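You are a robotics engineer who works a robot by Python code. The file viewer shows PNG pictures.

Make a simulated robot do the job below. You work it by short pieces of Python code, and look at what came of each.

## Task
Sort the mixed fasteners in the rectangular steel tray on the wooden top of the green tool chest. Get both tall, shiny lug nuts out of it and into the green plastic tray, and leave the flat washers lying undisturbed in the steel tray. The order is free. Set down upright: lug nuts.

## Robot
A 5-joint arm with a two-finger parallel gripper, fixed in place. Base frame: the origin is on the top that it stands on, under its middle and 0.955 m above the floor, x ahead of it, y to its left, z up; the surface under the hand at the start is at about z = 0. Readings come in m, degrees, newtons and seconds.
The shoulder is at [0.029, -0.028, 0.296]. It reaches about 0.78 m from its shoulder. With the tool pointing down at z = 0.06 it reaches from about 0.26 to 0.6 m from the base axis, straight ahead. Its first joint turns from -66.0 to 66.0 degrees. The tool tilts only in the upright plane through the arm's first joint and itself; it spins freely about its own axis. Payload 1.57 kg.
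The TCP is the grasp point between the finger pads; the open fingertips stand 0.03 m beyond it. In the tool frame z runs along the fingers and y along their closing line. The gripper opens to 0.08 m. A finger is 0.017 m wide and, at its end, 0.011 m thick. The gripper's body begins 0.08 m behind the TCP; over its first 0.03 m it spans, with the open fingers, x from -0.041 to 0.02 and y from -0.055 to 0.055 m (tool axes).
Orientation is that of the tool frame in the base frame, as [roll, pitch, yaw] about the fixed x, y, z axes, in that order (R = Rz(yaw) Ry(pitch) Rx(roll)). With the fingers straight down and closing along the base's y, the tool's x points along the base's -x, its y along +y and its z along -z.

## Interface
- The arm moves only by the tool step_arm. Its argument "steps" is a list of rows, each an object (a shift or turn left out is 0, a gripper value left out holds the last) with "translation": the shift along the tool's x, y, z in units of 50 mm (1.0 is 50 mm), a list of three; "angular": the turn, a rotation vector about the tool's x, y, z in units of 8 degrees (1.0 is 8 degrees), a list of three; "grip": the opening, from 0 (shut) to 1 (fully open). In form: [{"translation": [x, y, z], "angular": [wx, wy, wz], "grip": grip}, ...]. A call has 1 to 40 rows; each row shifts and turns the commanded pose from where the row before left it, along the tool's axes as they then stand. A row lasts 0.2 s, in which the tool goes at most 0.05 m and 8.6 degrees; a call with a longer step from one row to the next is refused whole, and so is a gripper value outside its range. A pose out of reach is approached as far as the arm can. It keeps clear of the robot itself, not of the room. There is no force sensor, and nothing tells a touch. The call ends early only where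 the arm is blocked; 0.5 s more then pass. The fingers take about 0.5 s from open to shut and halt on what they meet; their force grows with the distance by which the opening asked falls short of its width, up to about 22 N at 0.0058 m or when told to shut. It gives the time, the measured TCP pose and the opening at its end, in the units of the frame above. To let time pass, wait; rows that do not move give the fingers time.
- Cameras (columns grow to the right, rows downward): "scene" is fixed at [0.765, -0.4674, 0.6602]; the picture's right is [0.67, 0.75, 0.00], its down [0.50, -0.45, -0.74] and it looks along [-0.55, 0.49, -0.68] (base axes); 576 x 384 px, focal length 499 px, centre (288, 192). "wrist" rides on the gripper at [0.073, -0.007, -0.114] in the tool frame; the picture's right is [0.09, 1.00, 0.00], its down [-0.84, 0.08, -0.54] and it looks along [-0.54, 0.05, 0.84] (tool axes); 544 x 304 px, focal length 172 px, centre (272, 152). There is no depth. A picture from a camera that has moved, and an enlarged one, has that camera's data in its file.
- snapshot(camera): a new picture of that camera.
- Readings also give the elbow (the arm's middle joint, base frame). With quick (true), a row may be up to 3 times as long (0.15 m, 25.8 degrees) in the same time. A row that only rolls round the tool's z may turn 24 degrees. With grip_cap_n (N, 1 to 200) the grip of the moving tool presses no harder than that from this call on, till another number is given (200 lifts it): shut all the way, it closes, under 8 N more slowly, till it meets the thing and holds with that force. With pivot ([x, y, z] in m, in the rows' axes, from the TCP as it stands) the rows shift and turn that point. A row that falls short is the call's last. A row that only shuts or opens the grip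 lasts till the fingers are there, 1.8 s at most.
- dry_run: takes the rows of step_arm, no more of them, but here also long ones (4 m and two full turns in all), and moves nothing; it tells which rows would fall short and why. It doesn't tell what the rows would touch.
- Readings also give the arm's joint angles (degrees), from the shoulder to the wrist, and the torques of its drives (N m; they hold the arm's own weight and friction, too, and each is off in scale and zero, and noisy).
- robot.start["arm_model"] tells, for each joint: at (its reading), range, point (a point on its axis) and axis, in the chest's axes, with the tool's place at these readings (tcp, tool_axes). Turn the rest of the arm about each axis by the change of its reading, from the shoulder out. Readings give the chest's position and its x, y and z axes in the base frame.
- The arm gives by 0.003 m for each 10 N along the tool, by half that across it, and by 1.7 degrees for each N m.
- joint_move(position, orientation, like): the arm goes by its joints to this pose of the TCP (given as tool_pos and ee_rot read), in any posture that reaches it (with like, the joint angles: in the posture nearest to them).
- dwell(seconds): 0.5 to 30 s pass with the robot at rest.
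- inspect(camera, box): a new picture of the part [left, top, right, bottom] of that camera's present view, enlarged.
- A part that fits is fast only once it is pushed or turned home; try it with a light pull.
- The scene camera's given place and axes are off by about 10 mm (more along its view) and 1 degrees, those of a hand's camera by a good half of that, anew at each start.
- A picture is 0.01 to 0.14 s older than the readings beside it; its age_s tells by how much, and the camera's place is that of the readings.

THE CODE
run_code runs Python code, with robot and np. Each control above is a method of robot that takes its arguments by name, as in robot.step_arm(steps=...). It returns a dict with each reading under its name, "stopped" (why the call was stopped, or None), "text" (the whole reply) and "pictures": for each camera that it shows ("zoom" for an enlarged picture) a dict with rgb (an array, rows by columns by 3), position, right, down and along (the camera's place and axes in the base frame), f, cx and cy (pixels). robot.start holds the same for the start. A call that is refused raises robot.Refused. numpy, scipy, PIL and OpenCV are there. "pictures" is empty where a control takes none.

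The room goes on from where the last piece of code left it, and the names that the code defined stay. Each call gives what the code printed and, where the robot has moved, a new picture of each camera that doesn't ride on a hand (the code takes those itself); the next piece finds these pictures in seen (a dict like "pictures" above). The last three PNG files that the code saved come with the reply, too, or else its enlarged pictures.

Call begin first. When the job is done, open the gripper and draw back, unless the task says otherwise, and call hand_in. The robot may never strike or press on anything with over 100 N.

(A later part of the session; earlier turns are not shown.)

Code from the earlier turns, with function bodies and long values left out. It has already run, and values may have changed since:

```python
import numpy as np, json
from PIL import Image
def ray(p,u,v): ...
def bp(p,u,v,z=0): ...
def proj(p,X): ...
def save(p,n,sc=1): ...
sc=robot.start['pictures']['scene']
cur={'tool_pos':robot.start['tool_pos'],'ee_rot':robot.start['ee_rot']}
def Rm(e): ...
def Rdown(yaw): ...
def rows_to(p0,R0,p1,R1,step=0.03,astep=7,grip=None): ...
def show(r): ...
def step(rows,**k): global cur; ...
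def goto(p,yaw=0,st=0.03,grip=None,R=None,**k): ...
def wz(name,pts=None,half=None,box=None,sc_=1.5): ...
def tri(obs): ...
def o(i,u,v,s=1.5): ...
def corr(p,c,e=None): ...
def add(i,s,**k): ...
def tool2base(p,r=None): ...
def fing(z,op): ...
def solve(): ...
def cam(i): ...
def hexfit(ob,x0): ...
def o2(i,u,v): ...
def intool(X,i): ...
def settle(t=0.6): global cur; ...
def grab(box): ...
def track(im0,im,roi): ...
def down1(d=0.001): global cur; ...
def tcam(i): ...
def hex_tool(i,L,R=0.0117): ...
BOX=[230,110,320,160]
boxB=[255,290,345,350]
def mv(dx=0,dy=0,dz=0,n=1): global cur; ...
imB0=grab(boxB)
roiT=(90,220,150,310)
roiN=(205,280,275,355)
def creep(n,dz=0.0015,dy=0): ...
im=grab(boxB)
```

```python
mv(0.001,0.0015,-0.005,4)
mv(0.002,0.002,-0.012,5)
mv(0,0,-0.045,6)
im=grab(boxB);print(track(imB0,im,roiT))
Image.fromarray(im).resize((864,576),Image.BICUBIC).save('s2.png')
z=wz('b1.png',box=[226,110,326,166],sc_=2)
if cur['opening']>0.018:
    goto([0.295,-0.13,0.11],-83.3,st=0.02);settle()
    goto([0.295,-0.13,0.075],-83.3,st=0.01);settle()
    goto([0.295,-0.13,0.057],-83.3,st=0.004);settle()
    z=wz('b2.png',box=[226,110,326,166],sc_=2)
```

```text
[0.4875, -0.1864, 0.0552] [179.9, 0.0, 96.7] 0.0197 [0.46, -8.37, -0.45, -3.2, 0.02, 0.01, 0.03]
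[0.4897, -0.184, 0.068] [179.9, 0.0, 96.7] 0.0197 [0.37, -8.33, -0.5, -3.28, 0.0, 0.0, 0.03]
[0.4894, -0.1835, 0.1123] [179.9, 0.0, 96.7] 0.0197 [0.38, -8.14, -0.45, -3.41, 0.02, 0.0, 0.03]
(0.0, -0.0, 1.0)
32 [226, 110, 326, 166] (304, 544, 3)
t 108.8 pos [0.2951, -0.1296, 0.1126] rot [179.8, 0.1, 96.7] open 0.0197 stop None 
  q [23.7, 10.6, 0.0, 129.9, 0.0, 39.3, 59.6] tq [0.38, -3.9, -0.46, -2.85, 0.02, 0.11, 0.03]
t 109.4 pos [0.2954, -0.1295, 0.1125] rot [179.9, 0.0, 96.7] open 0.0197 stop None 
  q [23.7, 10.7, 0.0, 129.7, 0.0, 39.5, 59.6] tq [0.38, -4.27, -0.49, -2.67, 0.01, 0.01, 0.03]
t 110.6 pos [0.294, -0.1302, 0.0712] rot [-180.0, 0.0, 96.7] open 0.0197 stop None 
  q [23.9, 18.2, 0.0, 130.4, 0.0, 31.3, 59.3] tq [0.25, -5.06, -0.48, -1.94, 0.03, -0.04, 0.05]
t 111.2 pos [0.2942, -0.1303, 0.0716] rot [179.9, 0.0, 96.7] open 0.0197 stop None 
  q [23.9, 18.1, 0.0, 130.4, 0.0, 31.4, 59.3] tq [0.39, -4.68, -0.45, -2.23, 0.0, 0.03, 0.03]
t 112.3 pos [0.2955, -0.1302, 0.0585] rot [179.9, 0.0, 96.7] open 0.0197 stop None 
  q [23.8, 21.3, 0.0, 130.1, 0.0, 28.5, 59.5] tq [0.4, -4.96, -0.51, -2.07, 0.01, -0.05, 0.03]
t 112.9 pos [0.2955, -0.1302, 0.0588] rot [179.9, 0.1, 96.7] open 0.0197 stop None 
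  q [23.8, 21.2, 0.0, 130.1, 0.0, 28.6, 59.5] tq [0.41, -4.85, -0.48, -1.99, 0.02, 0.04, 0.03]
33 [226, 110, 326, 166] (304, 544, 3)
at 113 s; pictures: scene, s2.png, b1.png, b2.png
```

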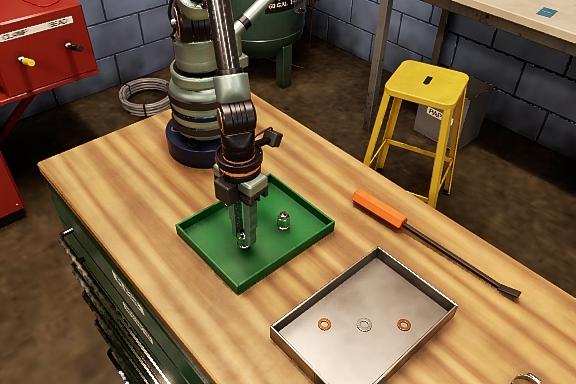

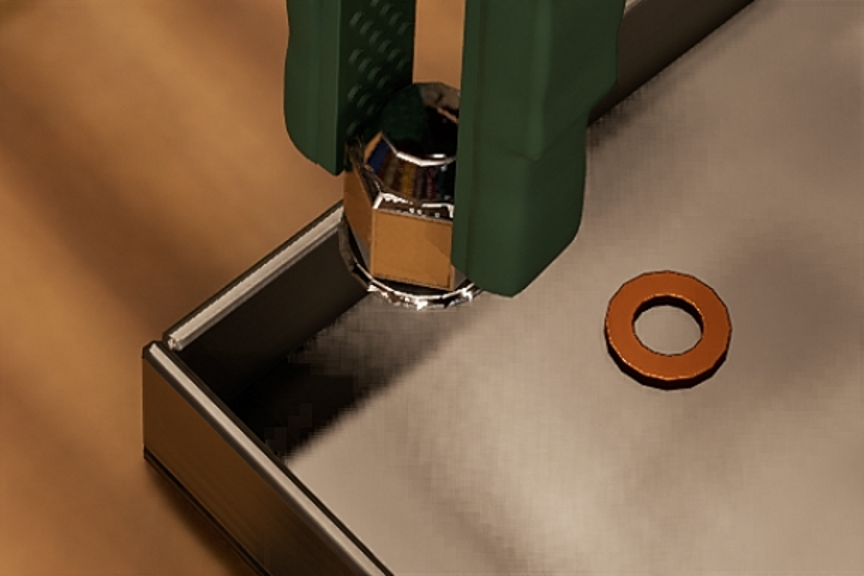

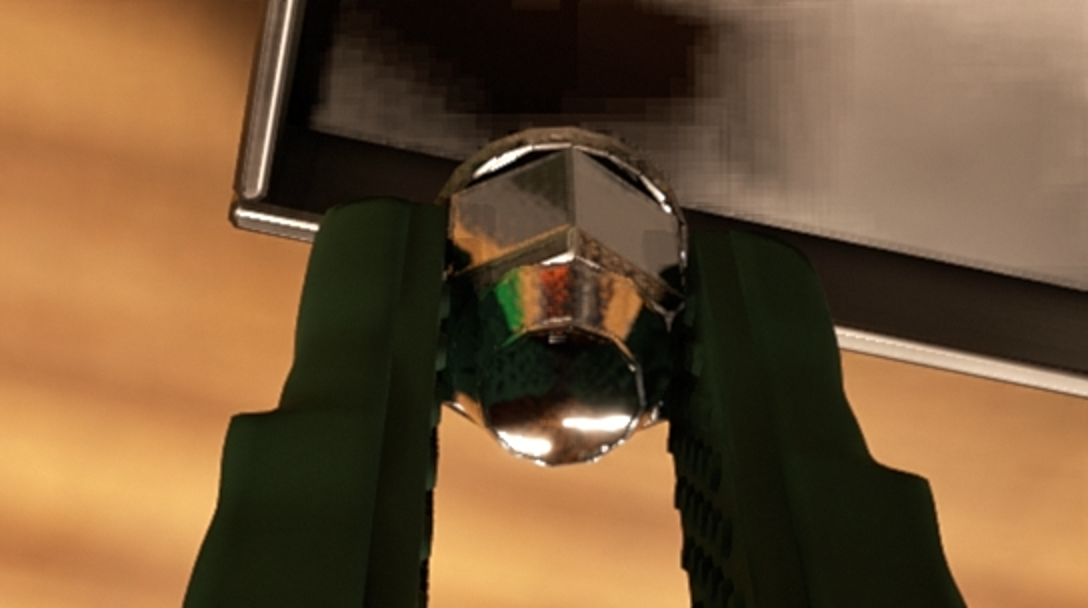

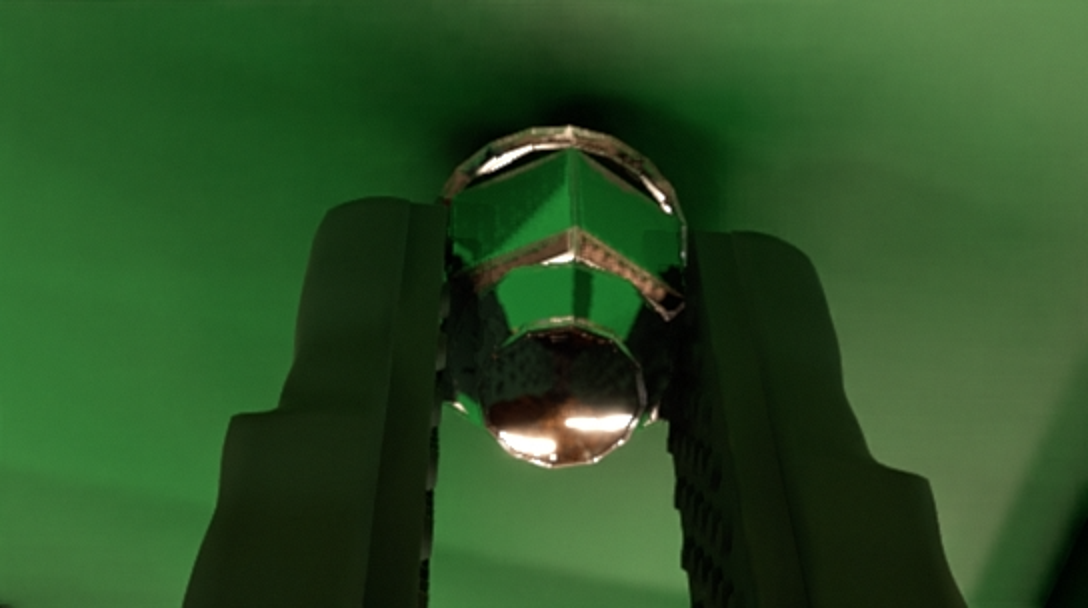

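```python
boxC=[198,210,288,270]
im0=grab(boxC);t0=np.array(cur['joint torques'])
for k in range(11):
    r=down1();im=grab(boxC);t=np.array(r['joint torques'])
    print(k,r['tool_pos'],r['ee_rot'],t,track(im0,im,(250,170,298,245)))
    if t[1]-t0[1]>0.5 and r['tool_pos'][2]<0.054: print('touch');break
Image.fromarray(im).resize((864,576),Image.BICUBIC).save('s1.png')
z=wz('b1.png',box=[226,110,326,166],sc_=2)
```

```text
0 [0.2953, -0.1301, 0.058] [179.9, 0.1, 96.7] [ 0.41 -4.84 -0.47 -1.98  0.01  0.01  0.03] (0.3, 2.9, 0.95)
1 [0.295, -0.1288, 0.0566] [179.9, 0.1, 96.7] [ 0.4  -4.82 -0.45 -1.98  0.    0.02  0.03] (0.7, 5.9, 0.94)
2 [0.2948, -0.1293, 0.0546] [179.9, 0.1, 96.7] [ 0.38 -4.78 -0.46 -1.97  0.02  0.02  0.03] (0.9, 8.8, 0.9)
3 [0.2956, -0.1296, 0.0548] [179.9, 0.1, 96.7] [ 0.39 -4.79 -0.46 -1.95  0.02  0.02  0.03] (0.3, 11.2, 0.84)
4 [0.2956, -0.1296, 0.0548] [179.9, 0.0, 96.7] [ 0.37 -4.75 -0.5  -1.98  0.02  0.02  0.03] (0.4, 11.2, 0.85)
5 [0.2952, -0.1285, 0.052] [179.9, 0.1, 96.7] [ 0.44 -4.84 -0.49 -1.91  0.02  0.02  0.03] (4.5, 14.1, 0.87)
6 [0.2955, -0.1294, 0.0531] [179.9, 0.1, 96.7] [ 0.38 -4.73 -0.5  -1.83  0.    0.03  0.03] (5.0, 17.0, 0.92)
7 [0.2956, -0.1294, 0.0531] [179.9, 0.0, 96.7] [ 0.39 -3.99 -0.51 -1.64  0.01 -0.12  0.03] (4.9, 17.2, 0.89)
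touch
34 [226, 110, 326, 166] (304, 544, 3)
at 121 s; pictures: scene, s1.png, b1.png
```

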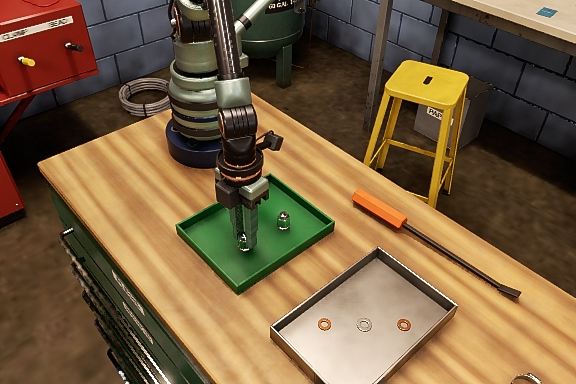

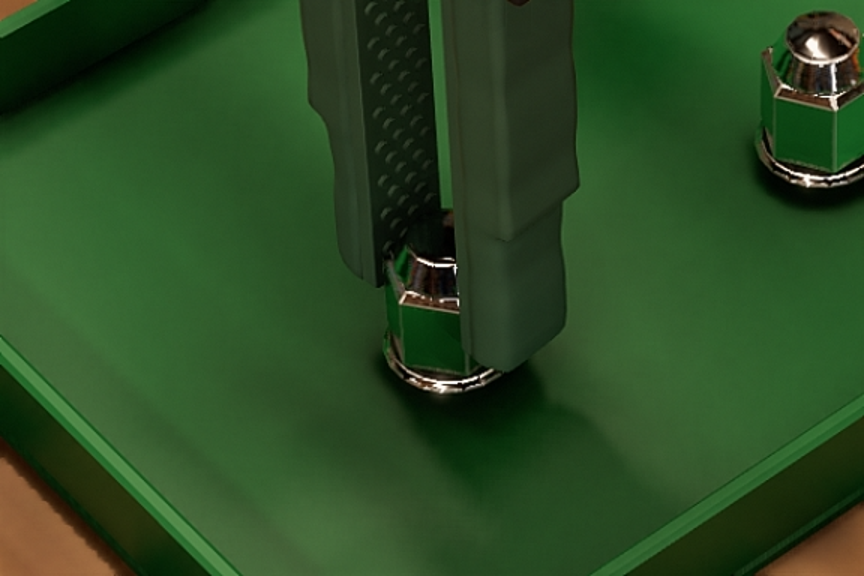

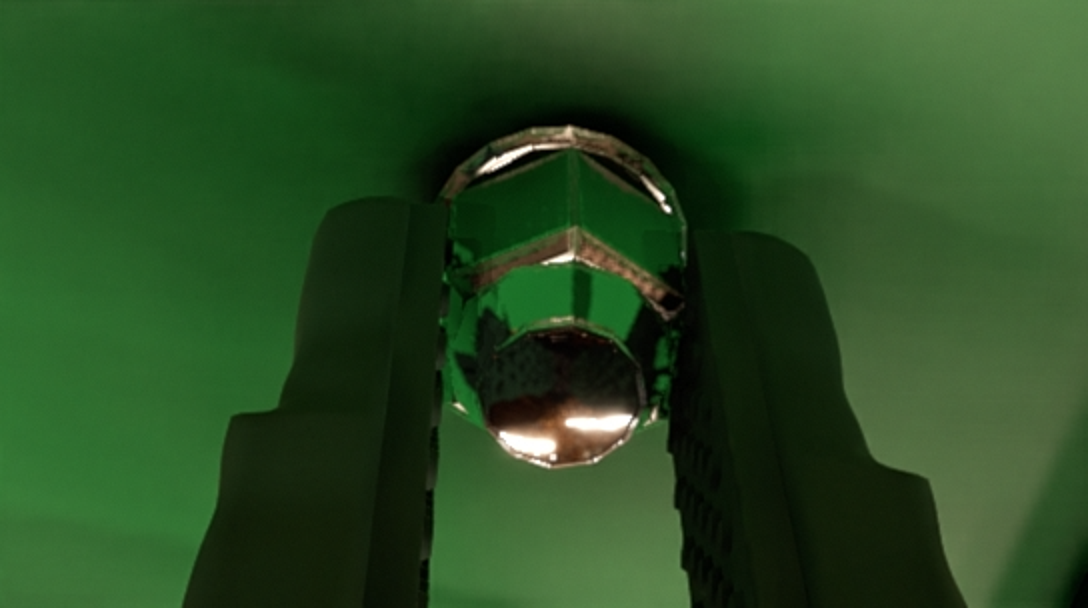

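```python
r=down1();t=np.array(r['joint torques']);print(r['tool_pos'],t,track(im0,grab(boxC),(250,170,298,245)))
if t[1]-t0[1]>0.9:
    show(down1(-0.001))
    step([{'grip':0.30}]);step([{'grip':0.5}]);settle()
    z=wz('b1.png',box=[226,110,326,166],sc_=2)
    mv(0,0,-0.028,5)
    mv(0,0,-0.06,4)
Image.fromarray(grab([198,190,318,270])).resize((864,576),Image.BICUBIC).save('s1.png')
```

```text
[0.295, -0.1292, 0.0518] [ 0.47 -2.72 -0.51 -1.21  0.01 -0.38  0.03] (3.4, 18.3, 0.86)
t 122.4 pos [0.2951, -0.1292, 0.0519] rot [179.9, 0.1, 96.7] open 0.0197 stop None 
  q [23.7, 22.8, 0.0, 129.8, 0.0, 27.3, 59.6] tq [0.41, -3.85, -0.48, -1.62, 0.02, -0.13, 0.03]
t 123.2 pos [0.2945, -0.1298, 0.0483] rot [-179.8, -0.1, 96.7] open 0.024 stop None 
  q [23.7, 23.5, 0.0, 129.4, 0.0, 27.4, 59.6] tq [0.4, -5.12, -0.48, -1.94, 0.01, 0.06, 0.03]
t 123.8 pos [0.2946, -0.131, 0.0506] rot [-179.8, -0.1, 96.7] open 0.0398 stop None 
  q [23.7, 23.2, 0.0, 129.4, 0.0, 27.6, 59.6] tq [0.34, -4.69, -0.5, -1.86, 0.02, 0.01, 0.03]
t 124.4 pos [0.2946, -0.131, 0.0506] rot [-179.8, -0.1, 96.7] open 0.0398 stop None 
  q [23.7, 23.3, 0.0, 129.4, 0.0, 27.6, 59.6] tq [0.42, -4.65, -0.5, -1.9, 0.01, 0.03, 0.03]
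35 [226, 110, 326, 166] (304, 544, 3)
[0.295, -0.13, 0.0782] [-179.8, -0.1, 96.7] 0.0398 [0.38, -4.23, -0.51, -2.16, 0.03, 0.01, 0.02]
[0.2944, -0.13, 0.1384] [-179.8, -0.1, 96.7] 0.0398 [0.41, -3.72, -0.49, -2.73, 0.01, 0.01, 0.03]
at 128 s; pictures: scene, b1.png, s1.png
```

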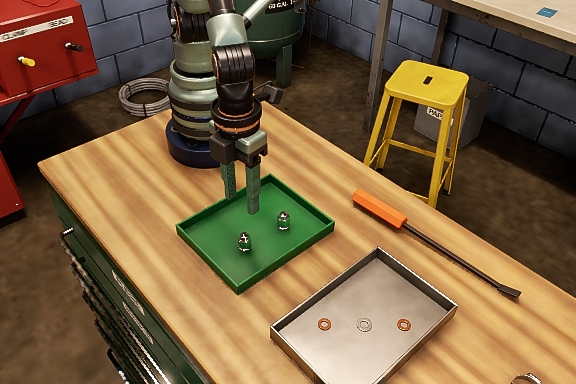

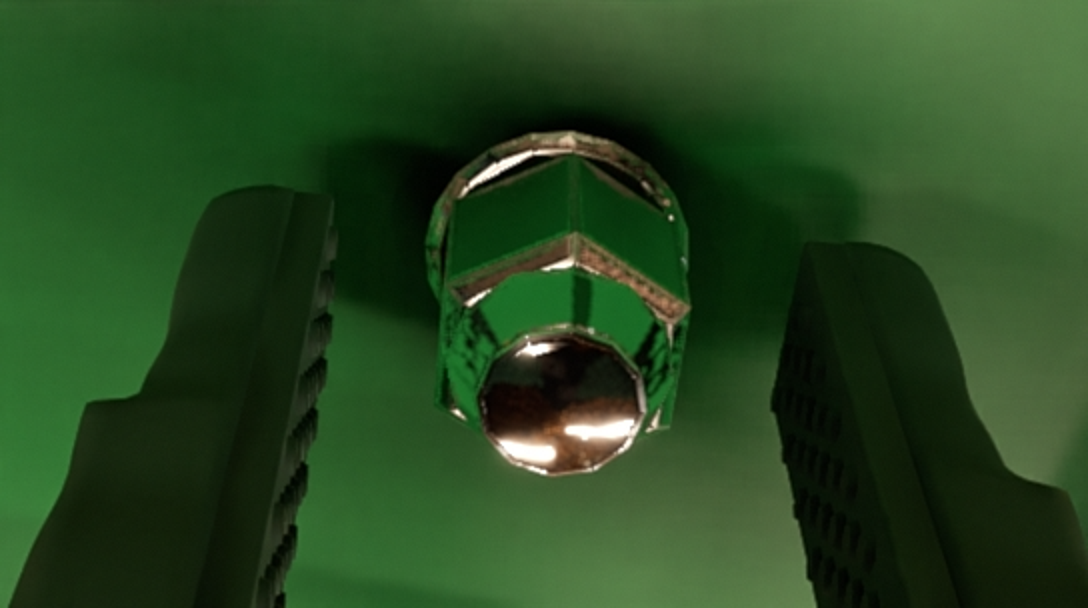

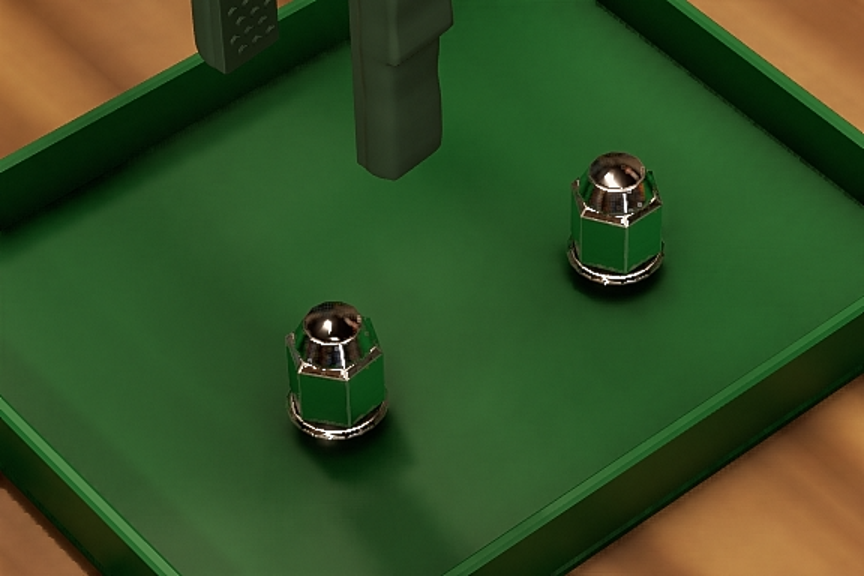

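```python
goto([0.28,-0.15,0.22],-60,grip=1.0,grip_cap_n=200)
goto([0.24,-0.225,0.31],0);settle()
a=grab([170,165,345,300]);settle(8);b=grab([170,165,345,300])
print('change in green tray over 8 s',np.abs(a.astype(int)-b).mean(),(np.abs(a.astype(int)-b).max(2)>60).sum())
Image.fromarray(b).resize((864,576),Image.BICUBIC).save('s1.png')
c=grab([260,235,470,384]);Image.fromarray(c).resize((864,576),Image.BICUBIC).save('s2.png')
now=robot.snapshot(camera='scene')['pictures']['scene']['rgb']
for n,roi_ in dict(w1=(315,316,334,334),w2=(355,316,374,334),w3=(395,316,414,334),steel=(445,292,465,318),green=(225,275,252,298),bar=(348,186,412,232)).items(): print(n,track(sc['rgb'],now,roi_))
```

```text
t 129.3 pos [0.2807, -0.148, 0.2197] rot [179.9, 0.1, 120.2] open 0.08 stop None 
  q [27.8, -5.8, 0.0, 123.4, 0.0, 62.1, 32.0] tq [0.26, -2.82, -0.5, -3.59, 0.02, 0.01, 0.06]
t 131.5 pos [0.2413, -0.2248, 0.3113] rot [179.9, 0.0, 179.6] open 0.08 stop None 
  q [43.1, -8.1, 0.0, 107.9, 0.0, 80.2, -42.7] tq [0.53, -3.83, -0.49, -3.41, 0.0, 0.02, 0.0]
t 132.1 pos [0.2414, -0.2246, 0.311] rot [179.9, 0.0, 179.5] open 0.08 stop None 
  q [43.0, -8.1, 0.0, 108.0, 0.0, 80.1, -42.5] tq [0.35, -3.34, -0.5, -3.57, 0.02, 0.01, 0.07]
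t 140.1 pos [0.2414, -0.2246, 0.3109] rot [179.9, 0.0, 179.5] open 0.08 stop None 
  q [43.0, -8.1, 0.0, 108.0, 0.0, 80.1, -42.5] tq [0.39, -3.41, -0.51, -3.63, 0.01, 0.03, 0.03]
change in green tray over 8 s 0.7957748601466049 0
w1 (-0.0, 0.0, 1.0)
w2 (-0.0, 0.0, 1.0)
w3 (-0.0, 0.0, 1.0)
steel (0.0, -0.0, 1.0)
green (0.0, 0.0, 1.0)
bar (0.0, 0.0, 1.0)
at 140 s; pictures: scene, s1.png, s2.png
```

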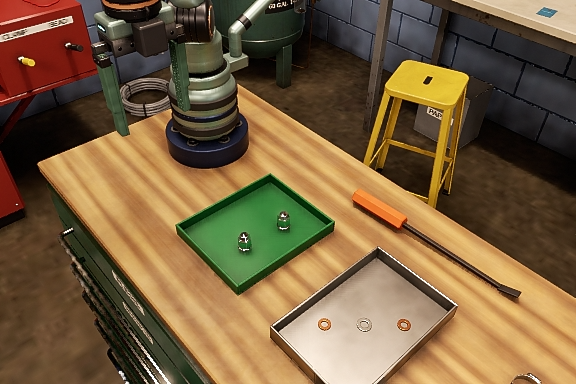

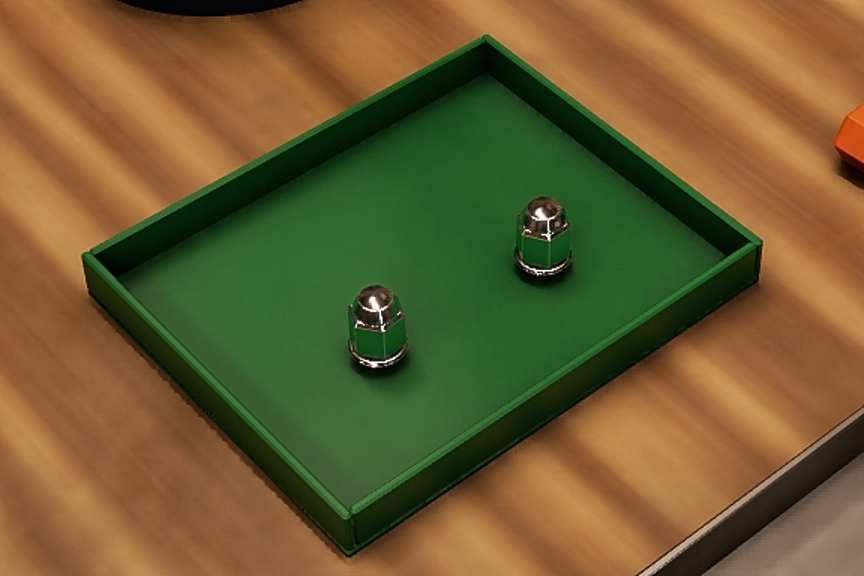

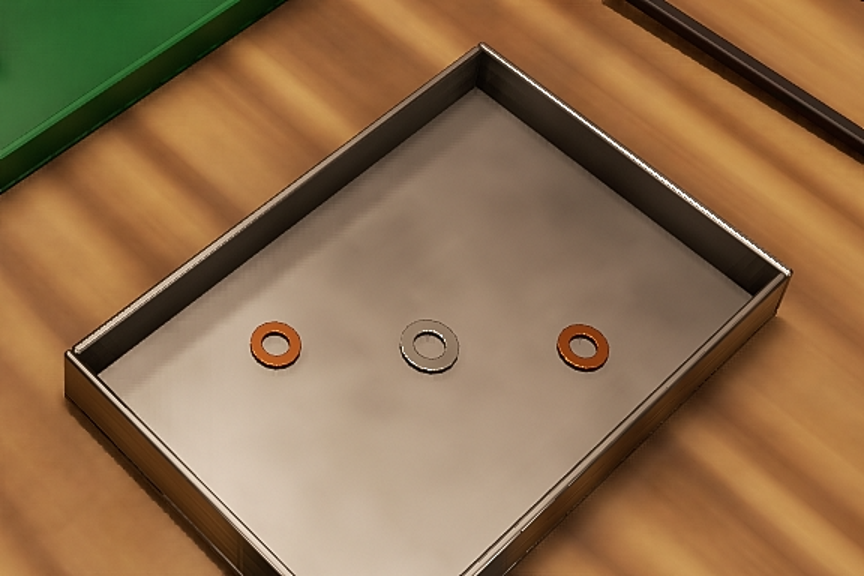

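Request:
hand_in()

```text
Handed in.
```

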